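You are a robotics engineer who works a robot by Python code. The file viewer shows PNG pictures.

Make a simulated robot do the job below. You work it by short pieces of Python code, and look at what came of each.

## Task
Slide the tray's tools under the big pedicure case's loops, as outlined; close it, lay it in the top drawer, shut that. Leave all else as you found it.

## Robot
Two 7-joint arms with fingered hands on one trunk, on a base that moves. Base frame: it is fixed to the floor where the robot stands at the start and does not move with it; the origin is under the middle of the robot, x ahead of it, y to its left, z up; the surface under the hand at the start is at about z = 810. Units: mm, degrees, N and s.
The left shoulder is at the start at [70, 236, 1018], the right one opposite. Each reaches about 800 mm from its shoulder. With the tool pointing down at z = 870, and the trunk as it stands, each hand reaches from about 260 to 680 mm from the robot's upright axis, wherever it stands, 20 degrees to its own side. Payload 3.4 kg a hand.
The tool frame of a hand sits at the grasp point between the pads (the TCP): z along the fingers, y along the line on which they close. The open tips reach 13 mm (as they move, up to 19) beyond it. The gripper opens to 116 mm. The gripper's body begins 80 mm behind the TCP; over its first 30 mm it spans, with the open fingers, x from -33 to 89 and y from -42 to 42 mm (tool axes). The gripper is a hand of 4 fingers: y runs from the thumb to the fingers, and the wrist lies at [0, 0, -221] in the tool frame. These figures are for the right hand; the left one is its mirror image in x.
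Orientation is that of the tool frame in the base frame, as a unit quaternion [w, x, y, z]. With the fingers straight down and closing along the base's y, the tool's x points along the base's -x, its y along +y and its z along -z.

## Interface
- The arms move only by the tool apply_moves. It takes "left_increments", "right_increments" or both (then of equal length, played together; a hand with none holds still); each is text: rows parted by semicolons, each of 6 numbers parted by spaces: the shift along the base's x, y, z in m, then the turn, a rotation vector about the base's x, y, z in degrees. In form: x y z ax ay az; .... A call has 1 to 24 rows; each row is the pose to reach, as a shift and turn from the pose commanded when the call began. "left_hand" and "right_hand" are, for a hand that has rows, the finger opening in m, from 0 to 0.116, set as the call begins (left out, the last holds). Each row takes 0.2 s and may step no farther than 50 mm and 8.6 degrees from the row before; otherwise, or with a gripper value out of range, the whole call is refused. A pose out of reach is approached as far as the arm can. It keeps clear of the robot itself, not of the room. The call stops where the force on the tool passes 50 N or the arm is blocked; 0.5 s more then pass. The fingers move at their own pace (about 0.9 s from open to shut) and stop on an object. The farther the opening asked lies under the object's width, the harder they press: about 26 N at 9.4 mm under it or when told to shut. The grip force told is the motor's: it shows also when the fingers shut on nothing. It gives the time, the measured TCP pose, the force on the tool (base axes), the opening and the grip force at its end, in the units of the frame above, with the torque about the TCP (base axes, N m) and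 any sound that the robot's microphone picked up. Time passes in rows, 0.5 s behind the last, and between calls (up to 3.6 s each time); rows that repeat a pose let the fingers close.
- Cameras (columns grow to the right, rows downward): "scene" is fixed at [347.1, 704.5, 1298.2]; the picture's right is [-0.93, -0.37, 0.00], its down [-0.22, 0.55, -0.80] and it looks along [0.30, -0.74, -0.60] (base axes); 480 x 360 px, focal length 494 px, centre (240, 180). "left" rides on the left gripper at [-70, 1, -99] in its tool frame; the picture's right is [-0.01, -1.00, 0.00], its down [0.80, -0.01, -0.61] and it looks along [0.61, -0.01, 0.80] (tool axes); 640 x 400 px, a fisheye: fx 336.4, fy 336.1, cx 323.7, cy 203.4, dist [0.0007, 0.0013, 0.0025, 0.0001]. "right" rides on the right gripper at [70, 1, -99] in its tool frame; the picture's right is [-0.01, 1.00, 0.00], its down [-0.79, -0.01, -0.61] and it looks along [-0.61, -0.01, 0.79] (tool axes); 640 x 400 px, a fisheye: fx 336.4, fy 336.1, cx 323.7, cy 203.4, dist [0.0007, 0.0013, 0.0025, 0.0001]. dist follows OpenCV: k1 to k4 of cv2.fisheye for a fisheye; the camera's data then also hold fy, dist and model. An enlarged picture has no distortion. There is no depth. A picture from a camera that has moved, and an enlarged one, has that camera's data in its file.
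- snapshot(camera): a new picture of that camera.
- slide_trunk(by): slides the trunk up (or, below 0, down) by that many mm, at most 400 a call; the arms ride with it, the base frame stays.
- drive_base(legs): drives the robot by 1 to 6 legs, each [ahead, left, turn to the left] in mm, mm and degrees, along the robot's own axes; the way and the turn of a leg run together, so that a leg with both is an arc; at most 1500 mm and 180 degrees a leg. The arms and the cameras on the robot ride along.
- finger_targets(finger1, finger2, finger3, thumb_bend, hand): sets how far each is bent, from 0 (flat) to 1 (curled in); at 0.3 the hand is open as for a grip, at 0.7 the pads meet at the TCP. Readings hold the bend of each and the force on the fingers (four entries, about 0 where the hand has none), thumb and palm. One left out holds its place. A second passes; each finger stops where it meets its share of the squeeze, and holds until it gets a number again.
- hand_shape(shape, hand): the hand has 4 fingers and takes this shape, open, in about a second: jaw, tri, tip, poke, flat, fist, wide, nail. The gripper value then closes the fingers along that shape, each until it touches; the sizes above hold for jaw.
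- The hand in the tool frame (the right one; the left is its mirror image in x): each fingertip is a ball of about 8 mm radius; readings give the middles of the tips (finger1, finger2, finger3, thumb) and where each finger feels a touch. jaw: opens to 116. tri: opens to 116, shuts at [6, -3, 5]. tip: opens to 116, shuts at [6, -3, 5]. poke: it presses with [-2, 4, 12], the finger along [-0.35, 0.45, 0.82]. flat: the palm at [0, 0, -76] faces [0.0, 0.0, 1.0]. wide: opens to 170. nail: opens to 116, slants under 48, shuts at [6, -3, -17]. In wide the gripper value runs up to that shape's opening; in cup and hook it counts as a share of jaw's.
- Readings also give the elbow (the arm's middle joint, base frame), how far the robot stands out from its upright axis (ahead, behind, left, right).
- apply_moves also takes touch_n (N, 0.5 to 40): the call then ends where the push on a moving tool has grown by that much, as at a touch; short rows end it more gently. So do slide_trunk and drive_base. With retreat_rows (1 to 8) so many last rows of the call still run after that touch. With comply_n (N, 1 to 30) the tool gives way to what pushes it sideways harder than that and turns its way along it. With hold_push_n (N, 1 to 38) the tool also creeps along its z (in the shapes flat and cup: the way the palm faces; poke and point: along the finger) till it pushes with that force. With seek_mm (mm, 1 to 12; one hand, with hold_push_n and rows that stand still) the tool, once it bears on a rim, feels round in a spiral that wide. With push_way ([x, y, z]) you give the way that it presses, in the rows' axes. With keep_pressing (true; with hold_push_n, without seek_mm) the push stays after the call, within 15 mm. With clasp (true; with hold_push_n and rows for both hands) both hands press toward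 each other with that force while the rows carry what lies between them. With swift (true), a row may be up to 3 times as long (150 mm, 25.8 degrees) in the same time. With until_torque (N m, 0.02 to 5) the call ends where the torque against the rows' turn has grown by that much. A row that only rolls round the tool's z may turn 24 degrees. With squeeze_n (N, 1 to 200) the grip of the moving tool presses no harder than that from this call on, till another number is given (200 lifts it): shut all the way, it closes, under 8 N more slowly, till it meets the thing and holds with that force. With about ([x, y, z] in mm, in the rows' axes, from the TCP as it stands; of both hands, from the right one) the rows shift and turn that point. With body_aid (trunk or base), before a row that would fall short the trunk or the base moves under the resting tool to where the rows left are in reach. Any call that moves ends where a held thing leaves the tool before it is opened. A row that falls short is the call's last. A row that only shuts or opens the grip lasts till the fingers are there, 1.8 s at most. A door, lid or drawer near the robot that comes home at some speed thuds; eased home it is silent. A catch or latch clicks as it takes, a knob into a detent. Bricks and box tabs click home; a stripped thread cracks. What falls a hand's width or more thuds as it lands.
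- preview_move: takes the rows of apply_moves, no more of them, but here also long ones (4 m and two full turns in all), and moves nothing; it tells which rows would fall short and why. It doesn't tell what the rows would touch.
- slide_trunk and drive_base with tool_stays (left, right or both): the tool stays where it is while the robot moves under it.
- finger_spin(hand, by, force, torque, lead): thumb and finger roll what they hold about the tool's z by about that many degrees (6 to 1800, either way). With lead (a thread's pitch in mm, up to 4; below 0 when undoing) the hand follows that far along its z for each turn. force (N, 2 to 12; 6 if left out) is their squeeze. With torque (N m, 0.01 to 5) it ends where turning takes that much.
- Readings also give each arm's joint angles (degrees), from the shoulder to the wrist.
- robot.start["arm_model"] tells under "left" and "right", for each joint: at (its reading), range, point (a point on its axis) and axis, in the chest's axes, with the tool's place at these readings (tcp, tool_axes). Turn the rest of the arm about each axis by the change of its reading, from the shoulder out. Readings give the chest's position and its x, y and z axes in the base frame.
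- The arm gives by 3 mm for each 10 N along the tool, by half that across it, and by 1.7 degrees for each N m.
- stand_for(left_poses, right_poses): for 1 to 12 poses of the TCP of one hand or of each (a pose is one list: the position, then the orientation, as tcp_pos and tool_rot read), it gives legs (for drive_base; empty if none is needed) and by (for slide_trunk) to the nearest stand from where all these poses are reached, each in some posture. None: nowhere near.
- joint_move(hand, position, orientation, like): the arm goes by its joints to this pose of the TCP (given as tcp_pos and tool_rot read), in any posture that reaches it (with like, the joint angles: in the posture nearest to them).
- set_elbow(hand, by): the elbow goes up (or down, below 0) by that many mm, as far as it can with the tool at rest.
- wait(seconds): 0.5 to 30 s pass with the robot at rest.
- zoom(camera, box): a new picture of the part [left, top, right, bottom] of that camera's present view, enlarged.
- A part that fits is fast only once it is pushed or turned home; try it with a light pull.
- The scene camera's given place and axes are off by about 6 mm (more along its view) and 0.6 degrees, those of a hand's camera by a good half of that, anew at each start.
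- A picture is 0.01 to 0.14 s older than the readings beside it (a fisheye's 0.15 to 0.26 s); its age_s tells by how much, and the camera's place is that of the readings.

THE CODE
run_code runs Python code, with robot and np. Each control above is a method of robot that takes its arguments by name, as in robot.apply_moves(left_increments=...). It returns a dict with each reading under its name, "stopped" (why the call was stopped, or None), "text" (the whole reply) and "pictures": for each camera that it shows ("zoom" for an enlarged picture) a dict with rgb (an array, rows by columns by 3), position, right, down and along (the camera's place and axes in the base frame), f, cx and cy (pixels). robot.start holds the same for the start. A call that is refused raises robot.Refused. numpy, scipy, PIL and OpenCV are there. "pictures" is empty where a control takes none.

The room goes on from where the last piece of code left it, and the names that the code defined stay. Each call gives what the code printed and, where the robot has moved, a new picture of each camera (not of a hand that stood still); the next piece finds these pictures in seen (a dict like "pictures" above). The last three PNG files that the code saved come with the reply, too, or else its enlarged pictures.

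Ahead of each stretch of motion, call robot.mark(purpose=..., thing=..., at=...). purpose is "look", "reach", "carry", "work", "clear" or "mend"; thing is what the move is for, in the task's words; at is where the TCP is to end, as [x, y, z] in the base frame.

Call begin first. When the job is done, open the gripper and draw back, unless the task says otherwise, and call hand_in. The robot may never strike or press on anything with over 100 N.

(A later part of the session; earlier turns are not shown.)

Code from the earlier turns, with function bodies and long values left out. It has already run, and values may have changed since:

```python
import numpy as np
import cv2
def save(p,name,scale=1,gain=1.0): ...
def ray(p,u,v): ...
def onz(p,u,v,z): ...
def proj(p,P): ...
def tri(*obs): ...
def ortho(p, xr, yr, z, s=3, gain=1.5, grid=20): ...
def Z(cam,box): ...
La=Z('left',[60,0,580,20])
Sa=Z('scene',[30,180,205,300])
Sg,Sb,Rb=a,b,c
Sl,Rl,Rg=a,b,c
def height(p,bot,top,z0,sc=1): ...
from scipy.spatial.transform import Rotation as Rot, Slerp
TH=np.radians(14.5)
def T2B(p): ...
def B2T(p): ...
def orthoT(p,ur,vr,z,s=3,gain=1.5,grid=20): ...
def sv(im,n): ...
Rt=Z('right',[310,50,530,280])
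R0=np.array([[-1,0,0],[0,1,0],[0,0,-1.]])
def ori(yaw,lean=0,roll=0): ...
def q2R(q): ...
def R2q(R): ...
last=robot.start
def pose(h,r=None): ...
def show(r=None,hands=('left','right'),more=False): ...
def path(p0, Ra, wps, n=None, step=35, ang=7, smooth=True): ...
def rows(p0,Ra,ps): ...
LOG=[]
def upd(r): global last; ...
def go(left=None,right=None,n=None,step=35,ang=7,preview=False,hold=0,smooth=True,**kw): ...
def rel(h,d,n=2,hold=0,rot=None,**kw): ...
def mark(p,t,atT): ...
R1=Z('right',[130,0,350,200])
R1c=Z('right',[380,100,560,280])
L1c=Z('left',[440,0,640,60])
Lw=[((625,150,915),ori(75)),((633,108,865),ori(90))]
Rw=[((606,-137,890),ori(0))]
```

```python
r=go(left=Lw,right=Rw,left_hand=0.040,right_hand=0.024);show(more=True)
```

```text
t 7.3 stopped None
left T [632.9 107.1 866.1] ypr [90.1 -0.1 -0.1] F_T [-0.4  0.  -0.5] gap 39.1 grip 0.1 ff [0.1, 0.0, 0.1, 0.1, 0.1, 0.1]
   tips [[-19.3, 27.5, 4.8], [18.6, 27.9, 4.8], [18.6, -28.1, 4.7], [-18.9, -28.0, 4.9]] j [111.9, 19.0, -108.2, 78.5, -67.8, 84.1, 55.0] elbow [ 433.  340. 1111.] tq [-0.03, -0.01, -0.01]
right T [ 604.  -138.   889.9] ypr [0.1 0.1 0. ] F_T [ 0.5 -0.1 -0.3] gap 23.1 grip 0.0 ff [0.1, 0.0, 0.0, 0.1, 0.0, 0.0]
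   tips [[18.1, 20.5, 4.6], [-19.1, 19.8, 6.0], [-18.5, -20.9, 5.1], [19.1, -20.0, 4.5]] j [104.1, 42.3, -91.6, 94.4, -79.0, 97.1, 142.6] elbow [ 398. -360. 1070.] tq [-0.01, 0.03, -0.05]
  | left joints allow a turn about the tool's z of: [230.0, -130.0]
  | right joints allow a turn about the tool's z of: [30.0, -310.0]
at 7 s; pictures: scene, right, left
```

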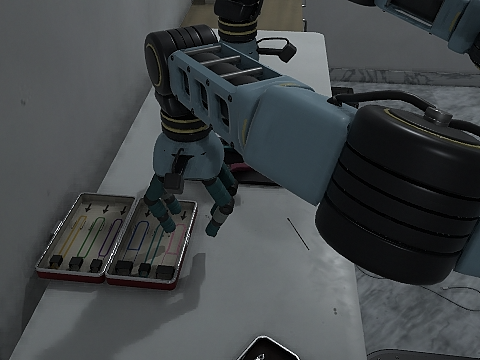

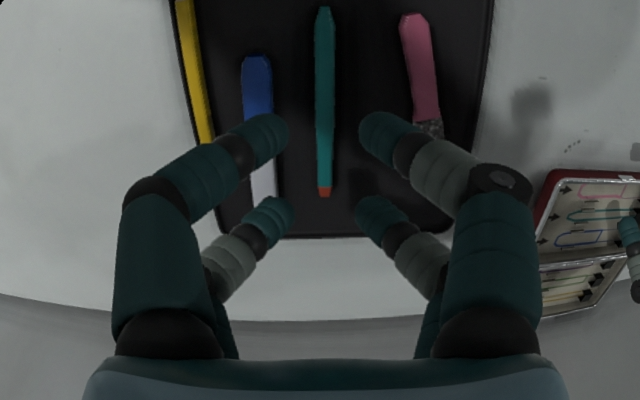

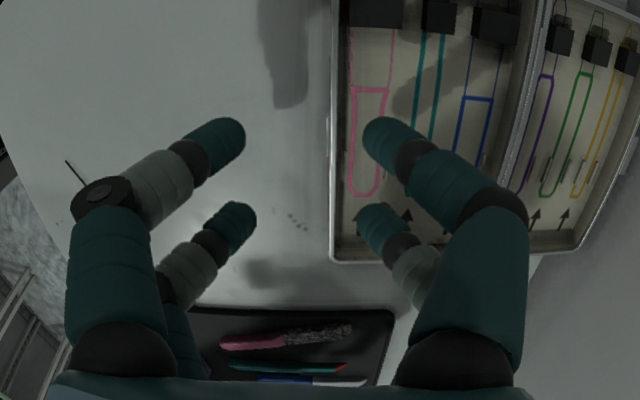

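```python
def tips(h,r=None):
    r=r or last;p,R=pose(h,r);return B2T(p+R.apply(np.array(r[h+'_fingertips'])))
def dots(im,pts,ur,vr,s,rad=8,col=(255,0,0)):
    for p in pts: cv2.circle(im,(int(round((vr[1]-p[1])*s)),int(round((ur[1]-p[0])*s))),int(round(rad*s)),col,1)
    return im
def ZZ(cam,box):
    p=Z(cam,box);p['cam']=cam
    if cam!='scene': p['tp']=pose(cam)
    return p
for p,c,r in [(Rt,'right',robot.start),(Rb,'right',robot.start),(Rg,'right',robot.start),(Rl,'right',robot.start),(La,'left',robot.start),(R1,'right',LOG[0]),(R1c,'right',LOG[0]),(L1c,'left',LOG[0])]:
    p['cam']=c;p['tp']=pose(c,r)
L2=ZZ('left',[280,0,640,280]);R2=ZZ('right',[150,0,500,250]);R2f=ZZ('right',[230,90,420,260])
sv(dots(orthoT(L2,(590,850),(-10,210),813,s=4),tips('left'),(590,850),(-10,210),4),'a.png')
sv(dots(orthoT(R2,(440,730),(-240,-30),818,s=3.5),tips('right'),(440,730),(-240,-30),3.5),'b.png')
im=np.clip(R2f['rgb']*1.8,0,255).astype(np.uint8).copy()
for t in tips('right'):
    P=T2B(t);uv=proj(R2f,P);rr=8*R2f['f']/((P-R2f['position'])@R2f['along']);cv2.circle(im,tuple(int(round(x)) for x in uv),int(rr),(255,0,0),1)
save(im,'c.png',1.5)
```

```text
at 7 s; pictures: a.png, b.png, c.png
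```

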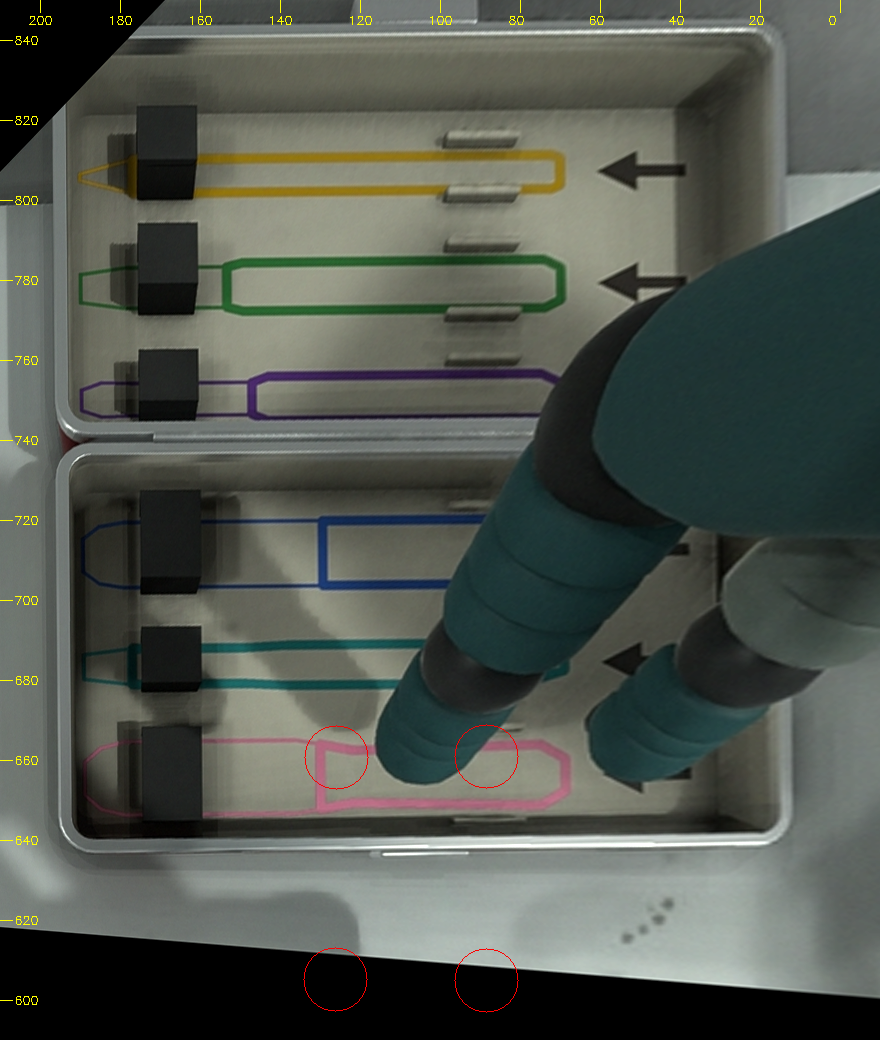

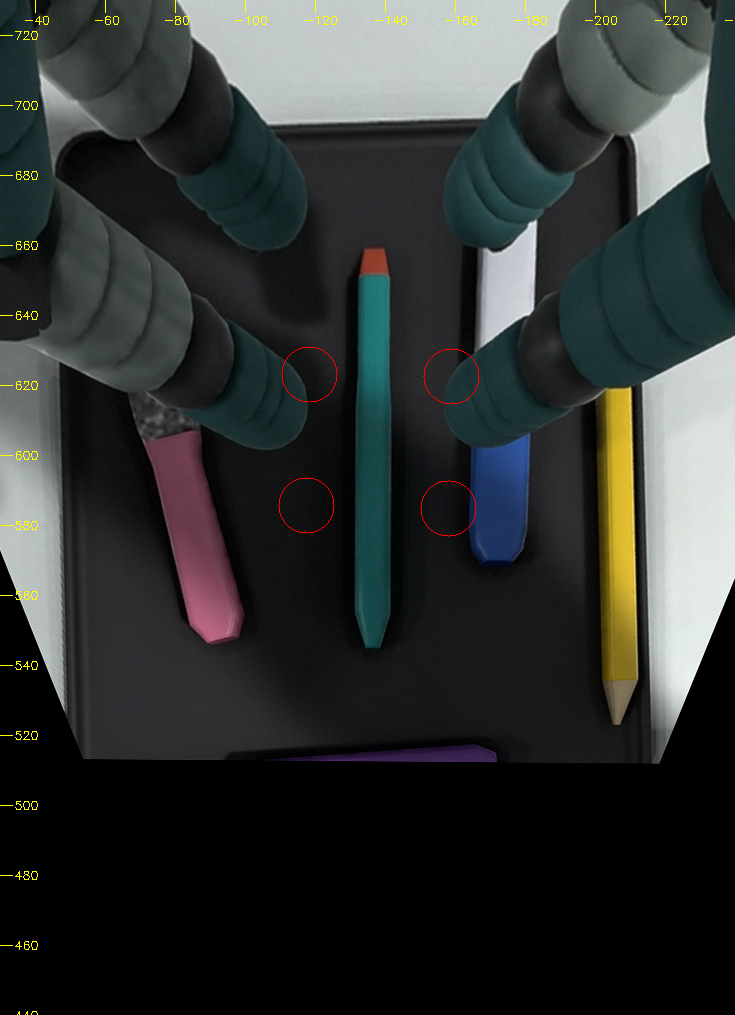

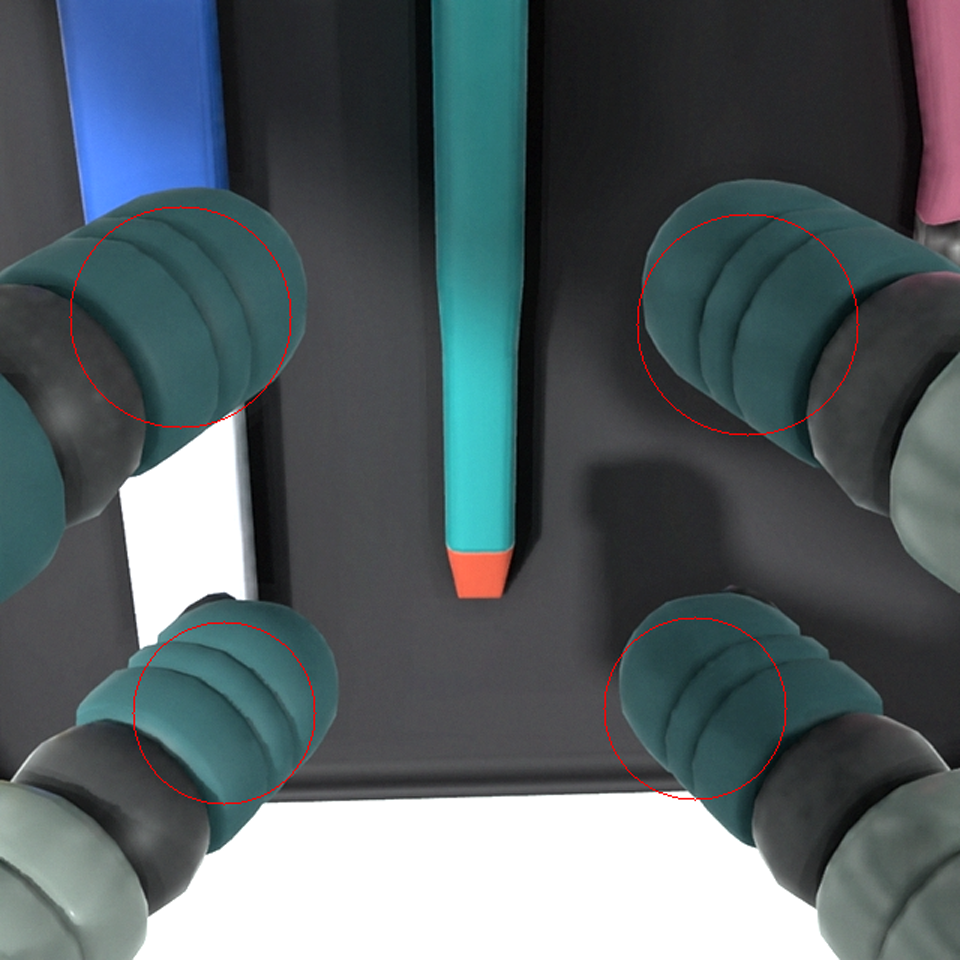

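```python
mark('reach','big pedicure case',(630,106,829))
go(left=[((630,106,840),ori(90))],n=3)
rel('left',(0,0,-20),n=8,touch_n=2.0);show(hands=('left',),more=True);print(tips('left'))
```

```text
t 10.2 stopped stopped in row 7 (left hand): the force on the tool changed by as much as was asked; the commanded pose now lies on the row's line, as far along as the tool got
left T [629.1 106.7 828.7] ypr [90.1 -0.1 -0.1] F_T [ 0.7 -0.2 -0.2] gap 39.3 grip 0.1 ff [0.1, 0.1, 0.0, 0.0, 0.0, 0.0]
   tips [[-19.3, 27.5, 4.8], [18.6, 27.9, 4.8], [18.6, -28.1, 4.7], [-18.9, -28.0, 4.9]] j [108.8, 19.6, -110.0, 81.0, -70.4, 80.1, 56.6] elbow [ 437.  341. 1095.] tq [0.0, 0.01, 0.04]
  | left joints allow a turn about the tool's z of: [230.0, -120.0]
  | stopped in row 7 (left hand): the force on the tool changed by as much as was asked; the commanded pose now lies on the row's line, as far along as the tool got
[[601.61 125.91 823.88]
 [601.3   88.01 823.83]
 [657.3   88.14 824.02]
 [657.11 125.64 823.87]]
at 10 s; pictures: scene, left
```

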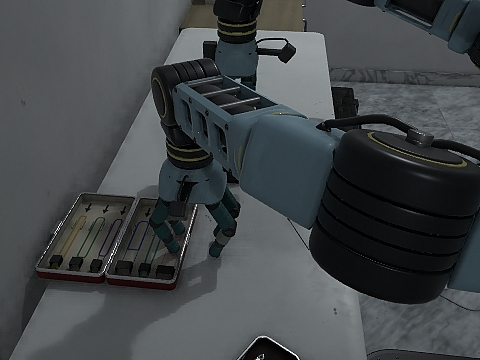

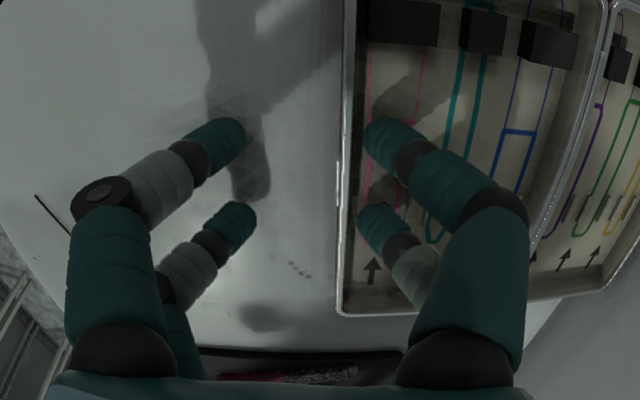

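```python
from scipy.optimize import least_squares
L3=ZZ('left',[320,0,640,320]);R2c=ZZ('right',[520,150,640,330]);Sa['cam']='scene'
feat={'aY':(807,52),'aG':(779,52),'aP':(751,52),'aB':(713,52),'aT':(685,52),'aK':(657,52),'jB':(712,129),'jK':(656,130),'jG':(778,153),'jP':(751,147),'rB':(712,72),'rT':(685,72),'rK':(657,72),'rY':(807,72),'rG':(779,72)}
views={'Sa':Sa,'La':La,'L1c':L1c,'L2':L2,'L3':L3,'R1c':R1c,'Rl':Rl,'R2c':R2c}
def patch(p,c,h,z=814,s=6):
    return orthoT(p,(c[0]-h,c[0]+h),(c[1]-h,c[1]+h),z,s=s,gain=1,grid=0)
def gray(im):
    g=cv2.cvtColor(im,cv2.COLOR_RGB2GRAY).astype(np.float32);return g
def match(ref,p,c,hs=22,z=814,s=6):
    im=patch(p,c,hs,z,s);r=cv2.matchTemplate(gray(im),gray(ref),cv2.TM_CCOEFF_NORMED)
    _,mx,_,(x,y)=cv2.minMaxLoc(r);h=ref.shape[0]/s/2
    return np.array([c[0]+hs-(y/s+h),c[1]+hs-(x/s+h)]),mx
OBS=[]
for k,c in feat.items():
    cs=(c[0]+9,c[1]-1);hh=11 if k[0]=='j' else 8
    ref=patch(Sa,cs,hh);out=[]
    for n,p in views.items():
        q,mx=match(ref,p,(c[0]+3,c[1]),hs=hh+12)
        if mx>0.74: OBS.append((k,p,proj(p,T2B([q[0],q[1],814]))));out.append('%s(%.1f,%.1f|%.2f)'%(n,q[0],q[1],mx))
    print(k,' '.join(out))
```

```text
aY Sa(816.0,51.0|1.00) L2(807.7,51.3|0.98) L3(809.5,49.2|0.98) R1c(806.7,48.8|0.97)
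aG Sa(788.0,51.0|1.00) L2(779.5,51.3|0.77) L3(780.8,49.0|0.98) R1c(779.0,48.7|0.98)
aP Sa(760.0,51.0|1.00) R1c(751.2,48.3|0.97)
aB Sa(722.0,51.0|1.00) La(720.8,55.8|0.98) L1c(718.7,54.0|0.98) R1c(713.5,48.0|0.98) R2c(709.7,44.5|0.76)
aT Sa(694.0,51.0|1.00) La(692.7,55.5|0.99) L1c(690.5,53.8|0.96) R1c(685.5,47.8|0.97)
aK Sa(666.0,51.0|1.00) La(664.5,55.3|0.98) L1c(662.2,53.7|0.98) L3(656.2,48.0|0.76) R1c(657.7,47.5|0.97)
jB Sa(721.0,128.0|1.00) La(719.5,133.7|0.97) L1c(717.7,132.2|0.86) L2(711.5,129.3|0.90) L3(712.0,127.8|0.86) Rl(705.7,119.8|0.94)
jK Sa(665.0,129.0|1.00) La(663.3,134.3|0.93) L2(655.0,130.3|0.90)
jG Sa(787.0,152.0|1.00) L2(777.8,161.0|0.80) L3(778.8,159.5|0.81) Rl(769.0,154.7|0.75) R2c(770.7,154.0|0.76)
jP Sa(760.0,146.0|1.00)
rB Sa(721.0,71.0|1.00) La(719.7,76.0|0.99) L1c(717.7,74.2|0.96) R1c(712.3,68.0|0.96) R2c(708.5,64.0|0.95)
rT Sa(694.0,71.0|1.00) La(692.7,75.8|0.98) L1c(690.5,74.0|0.96) R1c(685.3,67.8|0.96) R2c(682.3,63.8|0.92)
rK Sa(666.0,71.0|1.00) La(664.5,75.5|0.93) L1c(662.2,73.8|0.77) R1c(657.7,67.5|0.84)
rY Sa(816.0,71.0|1.00) L2(807.7,71.7|0.93) L3(809.2,69.8|0.94) R1c(806.5,69.0|0.93)
rG Sa(788.0,71.0|1.00) L2(779.3,71.5|0.91) L3(780.7,69.5|0.91) R1c(778.7,68.7|0.98)
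at 10 s; pictures: 046_zoom.png, 047_zoom.png
```

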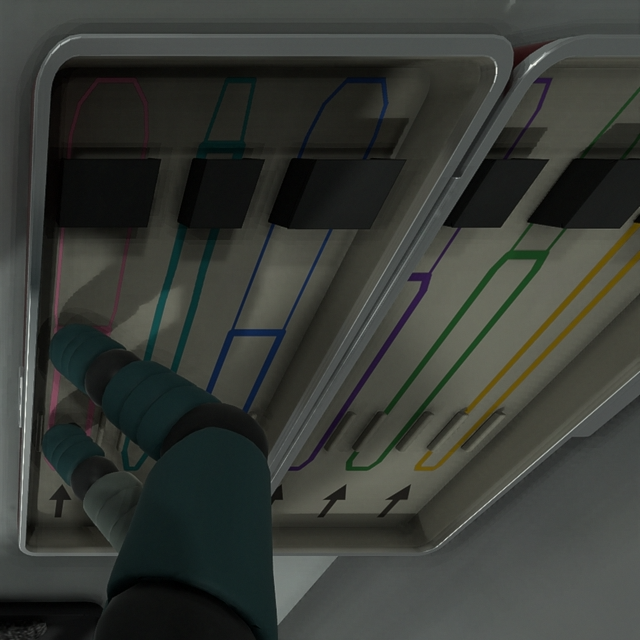

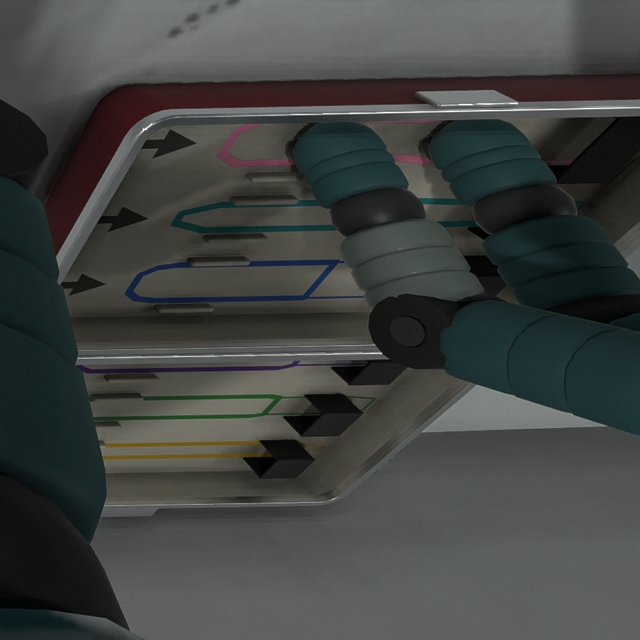

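```python
OBS=[o for o in OBS if o[0] not in('jG','jP') and not (o[0]=='aK' and o[1] is L3) and not (o[0]=='aB' and o[1] is R2c)]
def oo(k,p,c,r,ur=(440,730),vr=(-240,-30),s=3.5,z=818): OBS.append((k,p,proj(p,T2B([ur[1]-r/s,vr[1]-c/s,z]))))
for k,p,c,r in [('tb',Rt,508,354),('tt',Rt,380,280),('ty',Rt,623,680),('tb',R1,509,349),('tt',R1,378,270),('ty',R1,624,675),('tk',R1,174,433),('tt',R2,374,274),('ty',R2,619,679),('tk',R2,172,436)]: oo(k,p,c,r)
OBS.append(('tt',Sb,np.array([307/2,310/2])))
OBS.append(('tk',La,np.array([956/1.6,355/1.6])))
CAL={'right':np.zeros(6),'left':np.zeros(6),'scene':np.zeros(6)}
def fix(p,c=None):
    c=CAL[p['cam']] if c is None else c
    A=np.stack([p['right'],p['down'],p['along']],1)
    q=dict(p);A2=A@Rot.from_rotvec(np.radians(c[3:])).as_matrix()
    q['position']=p['position']+A@c[:3];q['right'],q['down'],q['along']=A2.T
    return q
FT=[]  # known points
p_,R_=R2f['tp']
for P,uv in [((19,12.2,5),(643,293)),((19,-12.2,5),(306,297)),((-19,12.2,5),(620,678)),((-19,-12.2,5),(338,682))]:
    FT.append((R2f,p_+R_.apply(P),np.array(uv)/1.5))
def solve(OBS,FT,verbose=True):
    keys=sorted(set(o[0] for o in OBS));cams=['right','left','scene']
    X0=np.array([tri(*[(o[1],*o[2]) for o in OBS if o[0]==k])[0] if sum(o[0]==k for o in OBS)>1 else onz(*[(o[1],*o[2]) for o in OBS if o[0]==k][0],814) for k in keys])
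    def res(x,detail=False):
        C={c:x[6*i:6*i+6] for i,c in enumerate(cams)};X=x[18:].reshape(-1,3);r=[];D=[]
        for k,p,uv in OBS:
            q=fix(p,C[p['cam']]);P=X[keys.index(k)];d=np.linalg.norm(P-q['position'])
            o,dd=ray(q,*uv);e=np.cross(P-o,dd);r+=list(e/(0.3+d*0.0006));D.append((k,p['cam'],round(float(np.linalg.norm(e)),1)))
        for p,P,uv in FT:
            o,dd=ray(fix(p,C[p['cam']]),*uv);e=np.cross(P-o,dd);r+=list(e/0.7);D.append(('ft',round(float(np.linalg.norm(e)),1)))
        for c in cams:
            sp,sa=(6,0.6) if c=='scene' else (2.5,0.35)
            r+=list(C[c][:3]/sp)+list(C[c][3:]/sa)
        zs=np.array([X[i,2] for i,k in enumerate(keys) if k[0] in 'ajr'])
        r+=list((zs-zs.mean())/0.3)+[(zs.mean()-814)/1.5]
        return D if detail else np.array(r)
    s=least_squares(res,np.r_[np.zeros(18),X0.ravel()],loss='soft_l1')
    for i,c in enumerate(cams): CAL[c]=s.x[6*i:6*i+6]
    if verbose:
        print(CAL);print({k:B2T(x).round(1).tolist() for k,x in zip(keys,s.x[18:].reshape(-1,3))});print([d for d in res(s.x,True) if d[-1]>0.6])
solve(OBS,FT)
```

```text
Traceback (most recent call last):
  File "code19", line 38, in <module>
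    solve(OBS,FT)
    ~~~~~^^^^^^^^
  File "code19", line 34, in solve
    s=least_squares(res,np.r_[np.zeros(18),X0.ravel()],loss='soft_l1')
  File "code19", line 24, in res
    q=fix(p,C[p['cam']]);P=X[keys.index(k)];d=np.linalg.norm(P-q['position'])
              ~^^^^^^^
KeyError: 'cam'
at 10 s; pictures: none, as the robot has not moved
```

```python
Sb['cam']='scene';Sg['cam']='scene';Sl['cam']='scene'
solve(OBS,FT)
```

```text
{'right': array([-2.06,  3.19, -1.76,  0.27,  0.59,  0.5 ]), 'left': array([ 5.85, -1.58,  3.1 , -0.2 , -0.05, -0.02]), 'scene': array([ 2.75,  0.54, -1.79, -0.01,  0.19, -0.15])}
{'aB': [716.5, 51.5, 813.6], 'aG': [782.7, 51.8, 813.6], 'aK': [660.6, 51.1, 813.6], 'aP': [754.7, 51.4, 813.6], 'aT': [688.6, 51.3, 813.6], 'aY': [810.6, 51.9, 813.6], 'jB': [715.4, 128.8, 813.8], 'jK': [660.0, 129.8, 813.6], 'rB': [715.5, 71.5, 813.6], 'rG': [782.5, 71.9, 813.7], 'rK': [660.6, 71.2, 813.6], 'rT': [688.5, 71.4, 813.6], 'rY': [810.3, 72.1, 813.7], 'tb': [630.2, -173.5, 820.2], 'tk': [608.1, -77.4, 816.6], 'tt': [653.4, -136.6, 819.1], 'ty': [536.8, -206.6, 819.9]}
[('tk', 'right', 1.0), ('ft', 1.1), ('ft', 1.0), ('ft', 0.7)]
at 10 s; pictures: none, as the robot has not moved
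```

```python
mark('carry','big pedicure case',(511,86,831))
go(left=[((627,106.5,831),ori(90)),((511,86,831),ori(90))],n=14);show(hands=('left',))
def FZ(cam,box): return fix(ZZ(cam,box))
L4=FZ('left',[200,0,640,330])
sv(dots(orthoT(L4,(470,750),(-30,200),813.6,s=4),tips('left'),(470,750),(-30,200),4),'a.png')
```

```text
t 13.3 stopped None
left T [511.3  85.9 830.5] ypr [89.7 -0.1  0.2] F_T [-0.2 -1.7 -0.7] gap 39.7 grip 0.0 ff [0.0, 0.0, 0.2, 0.1, 0.1, 0.0]
  | left joints allow a turn about the tool's z of: [250.0, -120.0]
at 13 s; pictures: scene, left, a.png
```

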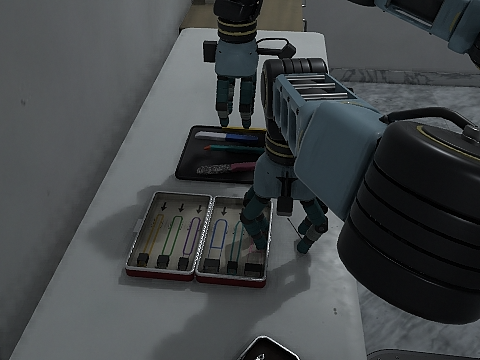

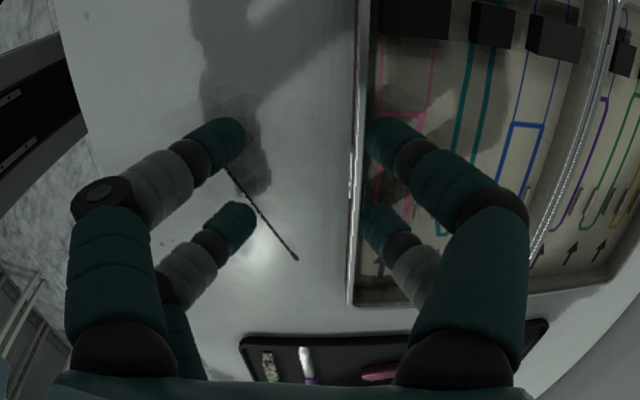

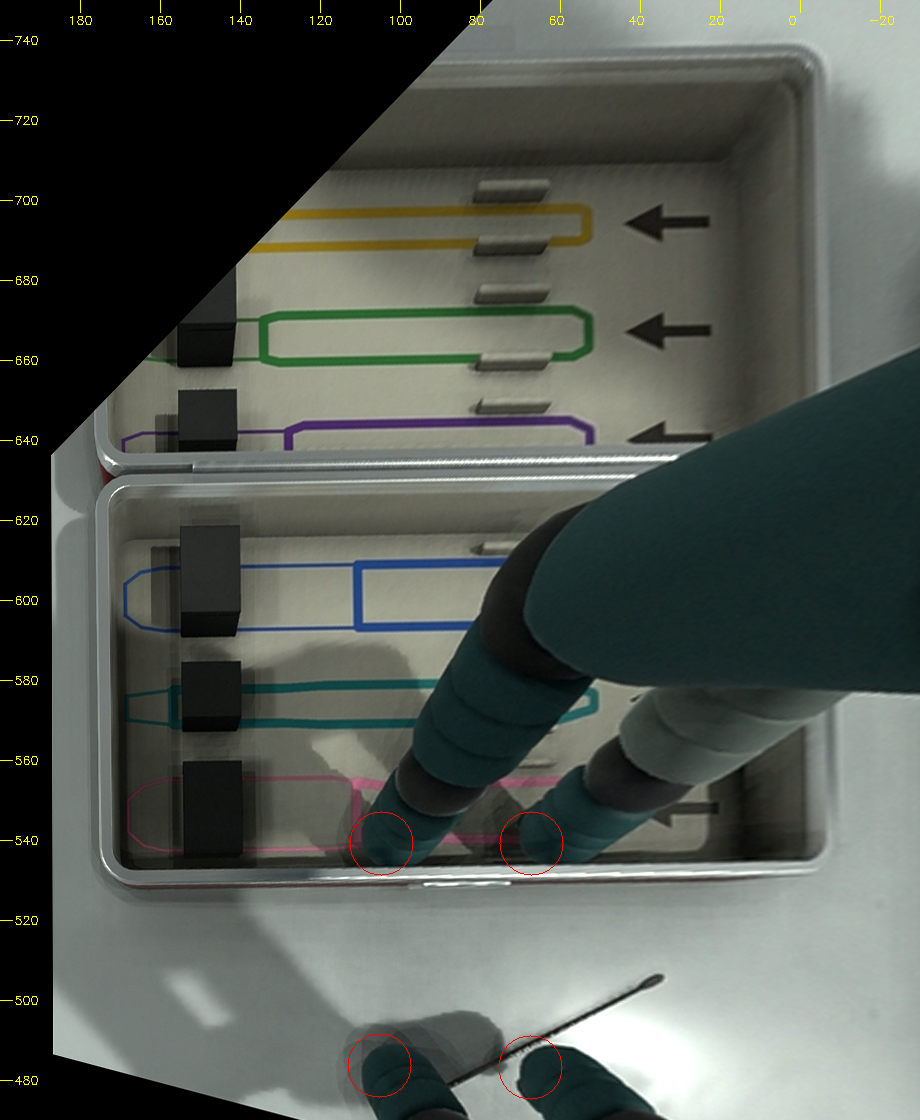

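```python
S4=FZ('scene',[110,180,290,300])
sv(orthoT(S4,(500,740),(-30,200),826.5,s=4),'a.png')
sv(orthoT(L4,(500,740),(-30,200),826.5,s=4),'b.png')
sv(orthoT(fix(R2),(500,700),(-230,-40),818,s=5),'c.png')
pl,Rl_=pose('left');pr,Rr_=pose('right')
for tgt in [((574,95,826),ori(91,-3)),((602,62,845),ori(91,-13)),((695,25,835),ori(91,-25))]:
    print(robot.preview_move(left_increments=rows(pl,Rl_,[(T2B((620,206,826.5)),ori(91,-6))]*2),right_increments=rows(pr,Rr_,[(pr,Rr_),(T2B(tgt[0]),tgt[1])]))['text'])
```

```text
every row is in reach
left fingertips at the last pose, as now bent (base frame): [[516.0, 365.0, 819.0], [526.0, 328.0, 823.0], [580.0, 343.0, 823.0], [570.0, 380.0, 819.0]]
right fingertips at the last pose, as now bent (base frame): [[517.0, 212.0, 822.0], [507.0, 249.0, 820.0], [546.0, 259.0, 820.0], [556.0, 223.0, 822.0]]
every row is in reach
left fingertips at the last pose, as now bent (base frame): [[516.0, 365.0, 819.0], [526.0, 328.0, 823.0], [580.0, 343.0, 823.0], [570.0, 380.0, 819.0]]
right fingertips at the last pose, as now bent (base frame): [[553.0, 187.0, 844.0], [543.0, 223.0, 836.0], [582.0, 233.0, 836.0], [591.0, 197.0, 844.0]]
right hand would fall short: row 2 (row 2: joint 2 at its end (1 is at the shoulder); short by 25.0 mm and 12.0 degrees; no clear posture reaches the last pose from here; it does with the base 71.0 mm ahead and 71.0 to the left; it does with the tool turned by [26.0, -13.0, 9.0] degrees about the base axes; with body_aid the robot looks for a place from which the rows are in reach)
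left fingertips at the last pose, as now bent (base frame): [[516.0, 365.0, 819.0], [526.0, 328.0, 823.0], [580.0, 343.0, 823.0], [570.0, 380.0, 819.0]]
right fingertips at the last pose, as now bent (base frame): [[652.0, 175.0, 838.0], [643.0, 208.0, 822.0], [681.0, 218.0, 822.0], [691.0, 185.0, 838.0]]
at 13 s; pictures: scene, a.png, b.png, c.png
```

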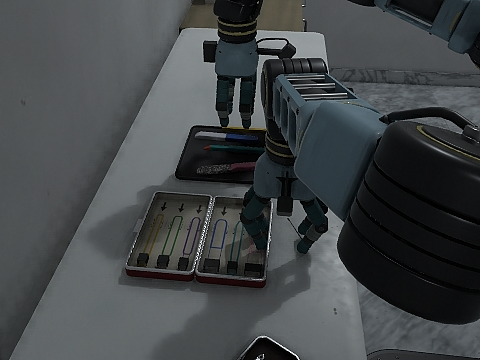

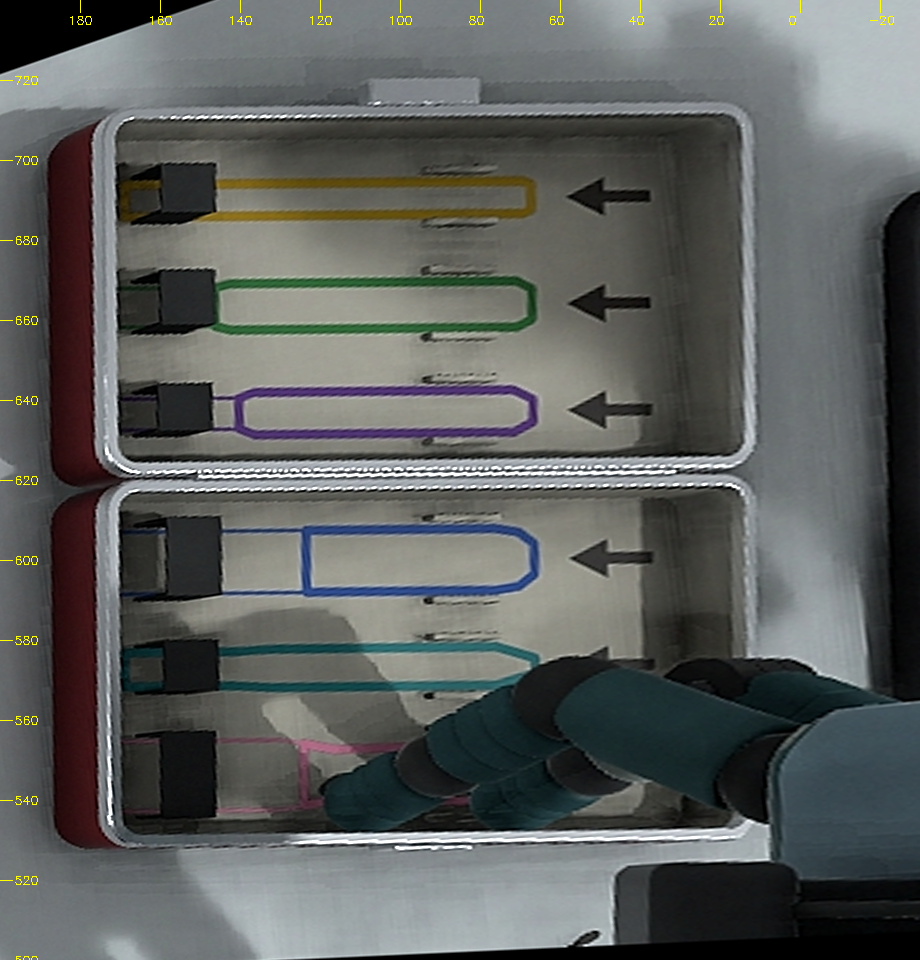

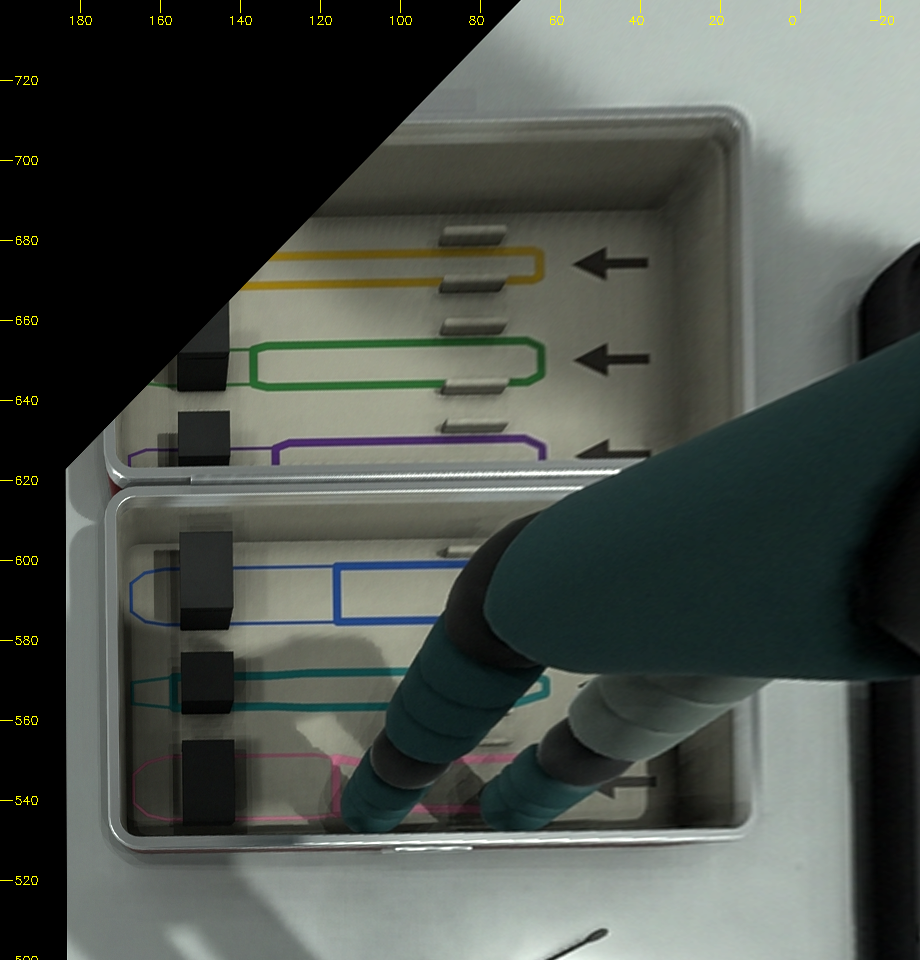

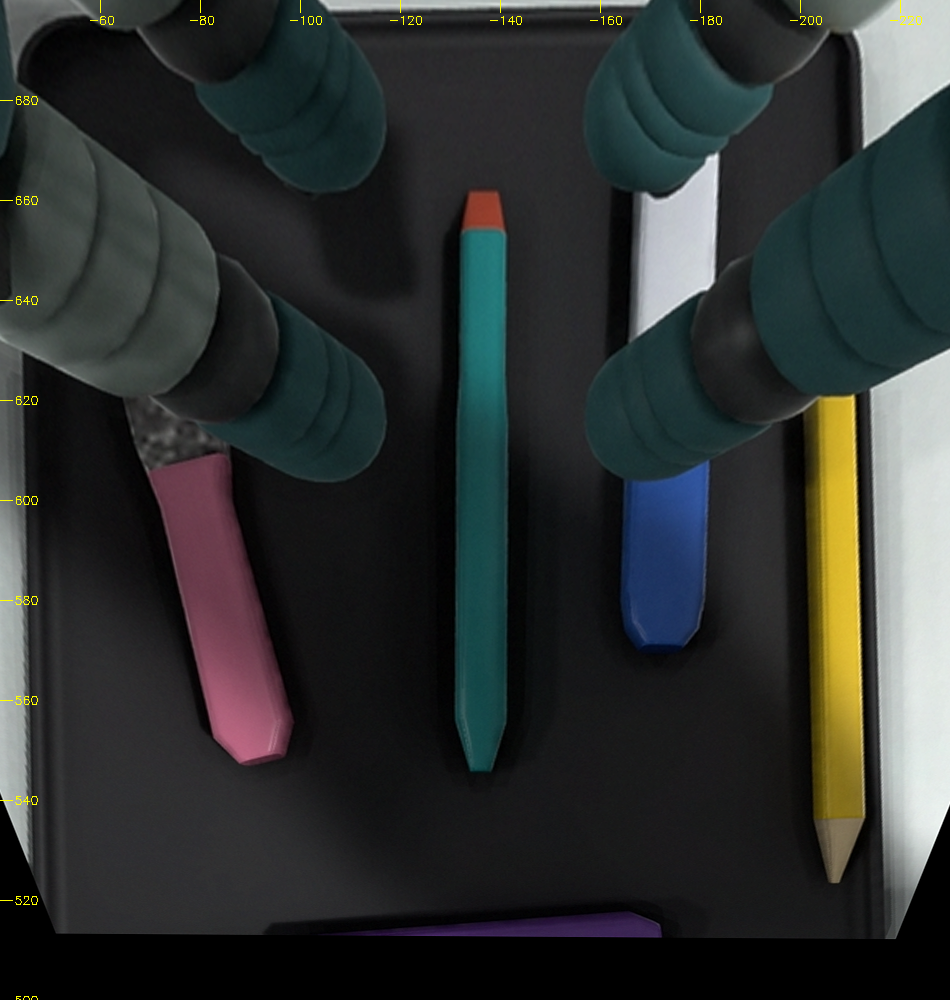

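```python
def PS(T,R): return [float(x) for x in T2B(T)]+R2q(R)
rp=[PS((695,62,845),ori(91,-14)),PS((695,62,880),ori(91,-14)),PS((667,95,826),ori(91,-3)),PS((610,-207,824),ori(180)),PS((480,-150,824),ori(90))]
print(robot.stand_for(right_poses=rp,left_poses=[PS((620,206,826.5),ori(91,-6))]))
pr,Rr_=pose('right')
for sh in [(0,0),(45,0),(45,50)]:
  for tgt in [((695,62,845),ori(91,-14)),((695,50,885),ori(91,-14))]:
    print(sh,robot.preview_move(right_increments=rows(pr,Rr_,[(T2B(np.array(tgt[0])-[sh[0],sh[1],0]),tgt[1])]))['text'].split('\n')[0][:200])
```

```text
{'stopped': None, 'text': 'legs: [[0.0, 150.0, 0.0]]\nby: 0.0', 'legs': [[0.0, 150.0, 0.0]], 'by': 0.0, 'pictures': {}}
(0, 0) right hand would fall short: row 1 (row 1: joint 2 at its end (1 is at the shoulder); short by 27.0 mm and 10.0 degrees; no clear posture reaches the last pose from here; it does with the base 71.0 mm
(0, 0) right hand would fall short: row 1 (row 1: the arm is stretched; short by 24.0 mm and 10.0 degrees; no clear posture reaches the last pose from here; it does with the base 100.0 mm ahead and 0.0 to th
(45, 0) every row is in reach
(45, 0) every row is in reach
(45, 50) every row is in reach
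(45, 50) every row is in reach
at 13 s; pictures: scene
```

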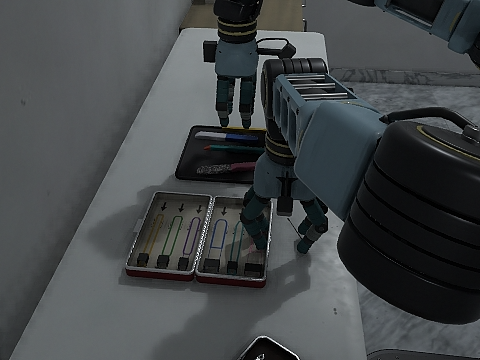

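```python
mark('clear','big pedicure case',(514,86,856))
go(left=[((514,86,856),ori(90))],n=3)
mark('reach','big pedicure case (steady it)',(620,206,826.5))
upd(robot.drive_base(legs=[[35,80,0]],tool_stays='right'));show();print(last['robot x, y, heading'])
mark('reach','teal tool',(586,-136.3,840))
go(left=[((612,205,850),ori(91,-5)),((620,207,838),ori(91,-6)),((620,205.5,827),ori(91,-6))],right=[((586,-136.3,840),ori(-0.4))],left_hand=0.084,right_hand=0.008,n=8);show(more=True)
```

```text
t 16.5 stopped None
left T [547.8 167.7 855.2] ypr [90.2  0.5  0.3] F_T [-0.1 -0.5 -0.4] gap 39.7 grip 0.1 ff [0.0, 0.0, 0.0, 0.0, 0.0, 0.0]
right T [ 605.4 -135.9  888.6] ypr [0.2 0.1 0. ] F_T [ 0.4  0.1 -0.1] gap 23.1 grip 0.0 ff [0.0, 0.0, 0.0, 0.0, 0.1, 0.1]
[116.3, 151.1, 14.6]
t 18.5 stopped None
left T [619.9 203.  827.3] ypr [91.   5.9  0.2] F_T [ 0.7 -0.7  0.4] gap 84.3 grip 0.0 ff [0.0, 0.0, 0.1, 0.0, 0.0, 0.0]
   tips [[-18.9, 50.0, 5.1], [19.0, 50.3, 4.6], [18.7, -50.0, 5.2], [-18.8, -49.9, 4.8]] j [109.2, 32.3, -107.7, 98.0, -72.1, 75.6, 62.4] elbow [ 450.  479. 1091.] tq [0.0, 0.0, -0.04]
right T [ 585.8 -136.8  841.2] ypr [-0.5  0.1  0. ] F_T [ 0.4  0.3 -0.7] gap 8.0 grip 0.0 ff [0.1, 0.0, 0.1, 0.1, 0.1, 0.0]
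   tips [[19.3, 12.0, 4.6], [-19.1, 11.9, 5.5], [-18.4, -12.1, 4.9], [18.6, -11.8, 4.1]] j [99.8, 63.1, -92.8, 112.2, -83.8, 93.8, 139.7] elbow [ 368. -347. 1039.] tq [0.02, 0.02, 0.02]
  | left joints allow a turn about the tool's z of: [230.0, -130.0]
  | right joints allow a turn about the tool's z of: [30.0, -310.0]
at 19 s; pictures: scene, right, left
```

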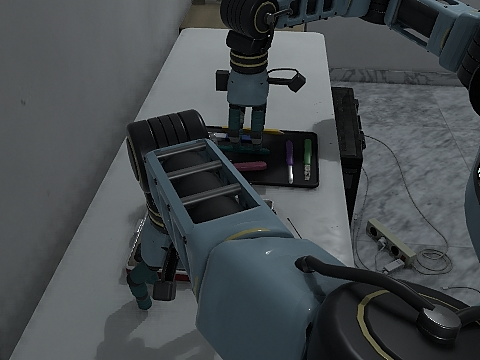

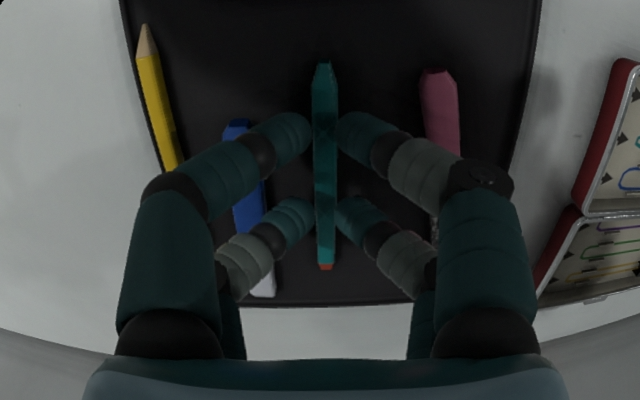

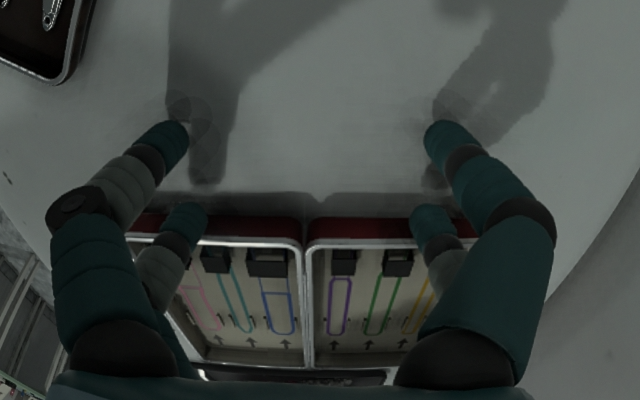

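```python
R3=FZ('right',[200,40,450,300]);L5=FZ('left',[170,180,480,390])
sv(dots(orthoT(R3,(520,680),(-220,-60),820,s=6),tips('right'),(520,680),(-220,-60),6),'a.png')
sv(dots(orthoT(L5,(510,730),(-10,210),813.6,s=4),tips('left'),(510,730),(-10,210),4),'b.png')
def onplane_tool(p,u,v,axis,val):
    pp,RR=p['tp'];o,d=ray(p,u,v);o=RR.inv().apply(o-pp);d=RR.inv().apply(d);return o+d*(val-o[axis])/d[axis]
# side silhouette of the rear fingers in the plane x=19
pp,RR=R3['tp'];s=10
ys=np.arange(-60,60,1/s);zs=np.arange(-50,25,1/s);Yy,Zz=np.meshgrid(ys,zs)
Rw_=FZ('right',[100,60,540,260])
P=pp+RR.apply(np.stack([np.full_like(Yy,19),Yy,Zz],-1).reshape(-1,3))
uv=proj(Rw_,P).reshape(*Yy.shape,2).astype(np.float32);im=cv2.remap(Rw_['rgb'],uv[...,0],uv[...,1],cv2.INTER_CUBIC);save(im,'c.png',1,1.8)
```

```text
at 19 s; pictures: a.png, b.png, c.png
```

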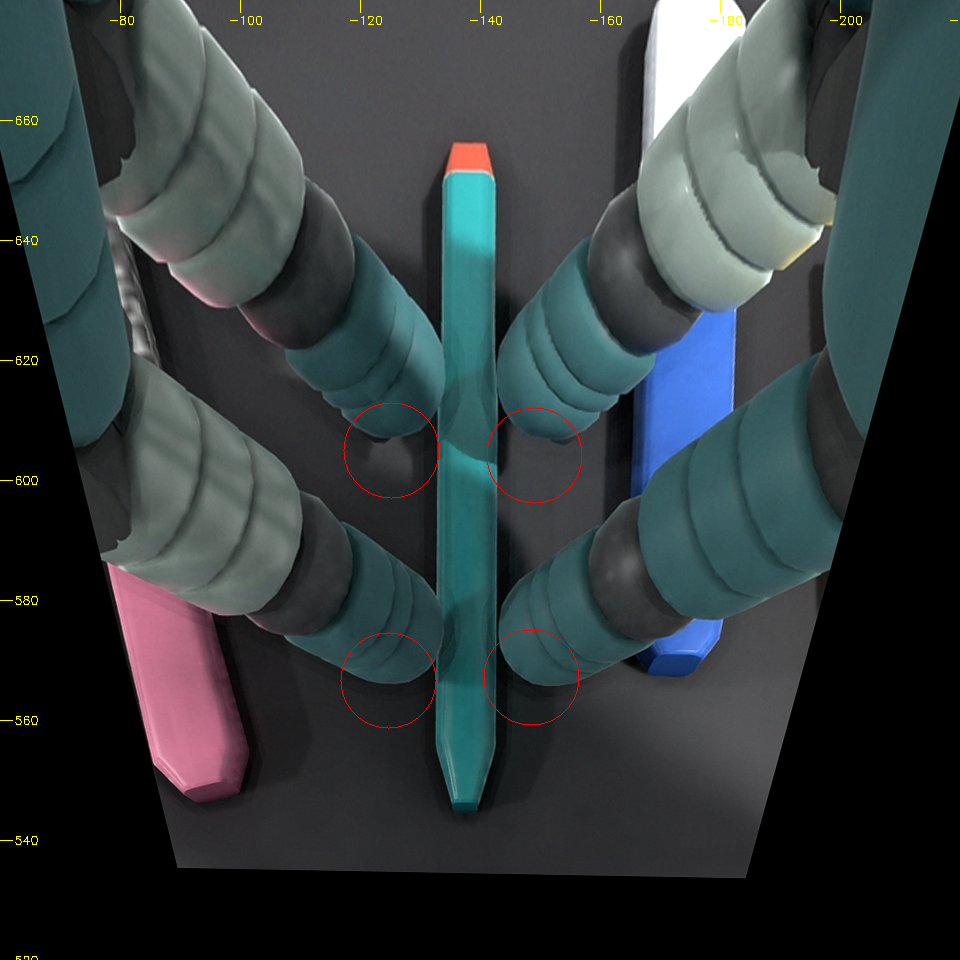

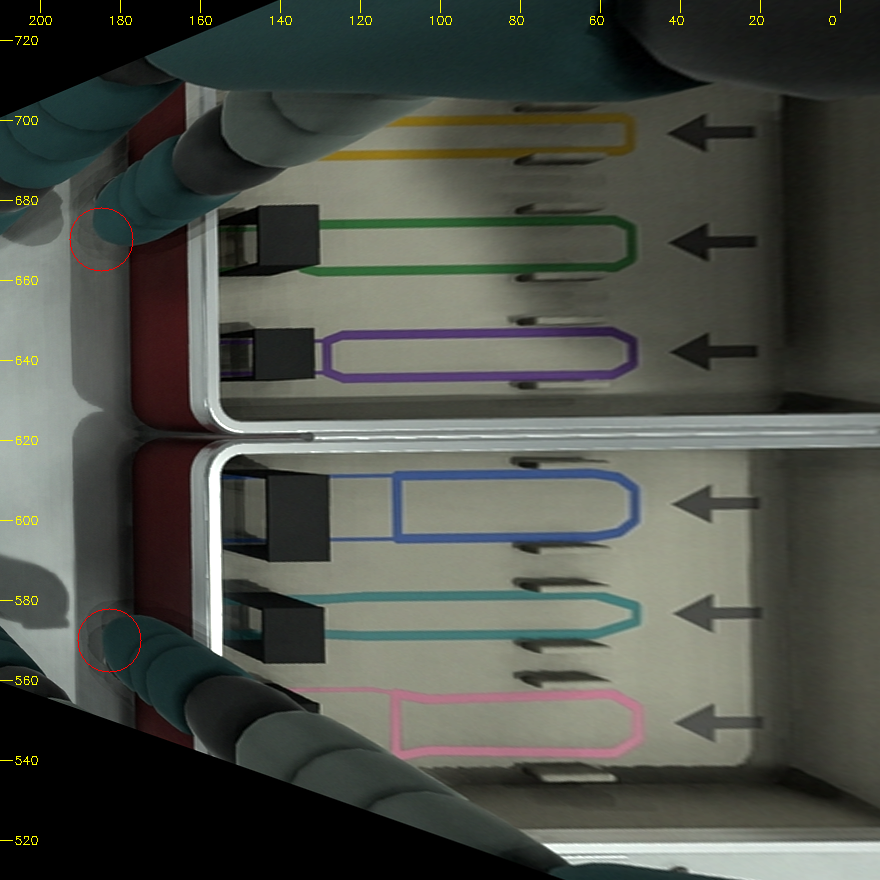

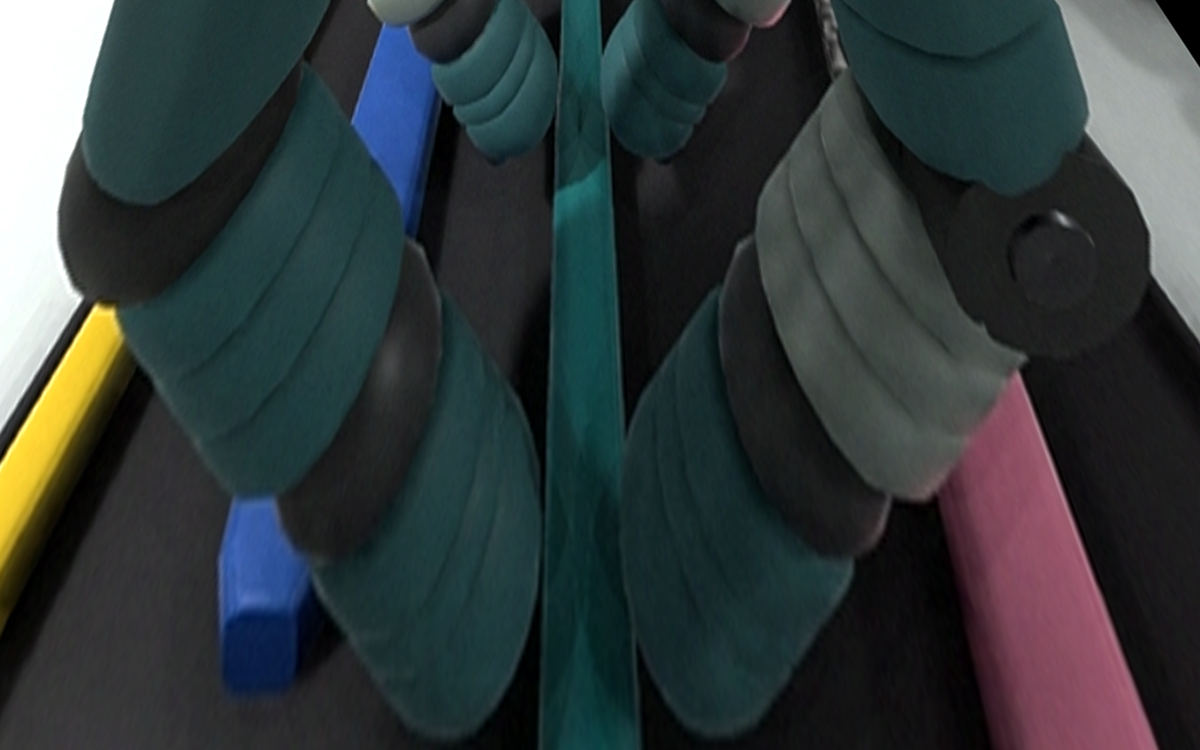

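```python
mark('reach','teal tool',(586,-136.6,826))
rel('right',(0,0.3,-22),n=8,touch_n=2.0,right_hand=0.017);show(hands=('right',),more=True);print(tips('right'))
R4=FZ('right',[200,40,450,300]);save(R4,'a.png',1.5,1.3)
```

```text
t 20.4 stopped stopped in row 7 (right hand): the force on the tool changed by as much as was asked; the commanded pose now lies on the row's line, as far along as the tool got
right T [ 586.8 -137.   827.1] ypr [-0.5  0.1 -0.1] F_T [ 0.1 -0.5  0.8] gap 17.5 grip 0.1 ff [0.0, 0.0, 0.0, 0.0, 0.1, 0.1]
   tips [[19.4, 15.8, 4.4], [-18.8, 15.9, 3.5], [-19.2, -17.5, 4.9], [18.7, -16.4, 4.4]] j [98.2, 63.4, -93.4, 112.7, -85.2, 92.3, 139.8] elbow [ 363. -349. 1038.] tq [-0.02, 0.0, 0.0]
  | right joints allow a turn about the tool's z of: [30.0, -310.0]
  | stopped in row 7 (right hand): the force on the tool changed by as much as was asked; the commanded pose now lies on the row's line, as far along as the tool got
[[ 567.52 -121.03  822.72]
 [ 605.72 -121.25  823.53]
 [ 605.84 -154.65  822.19]
 [ 567.95 -153.24  822.77]]
at 20 s; pictures: scene, right, a.png
```

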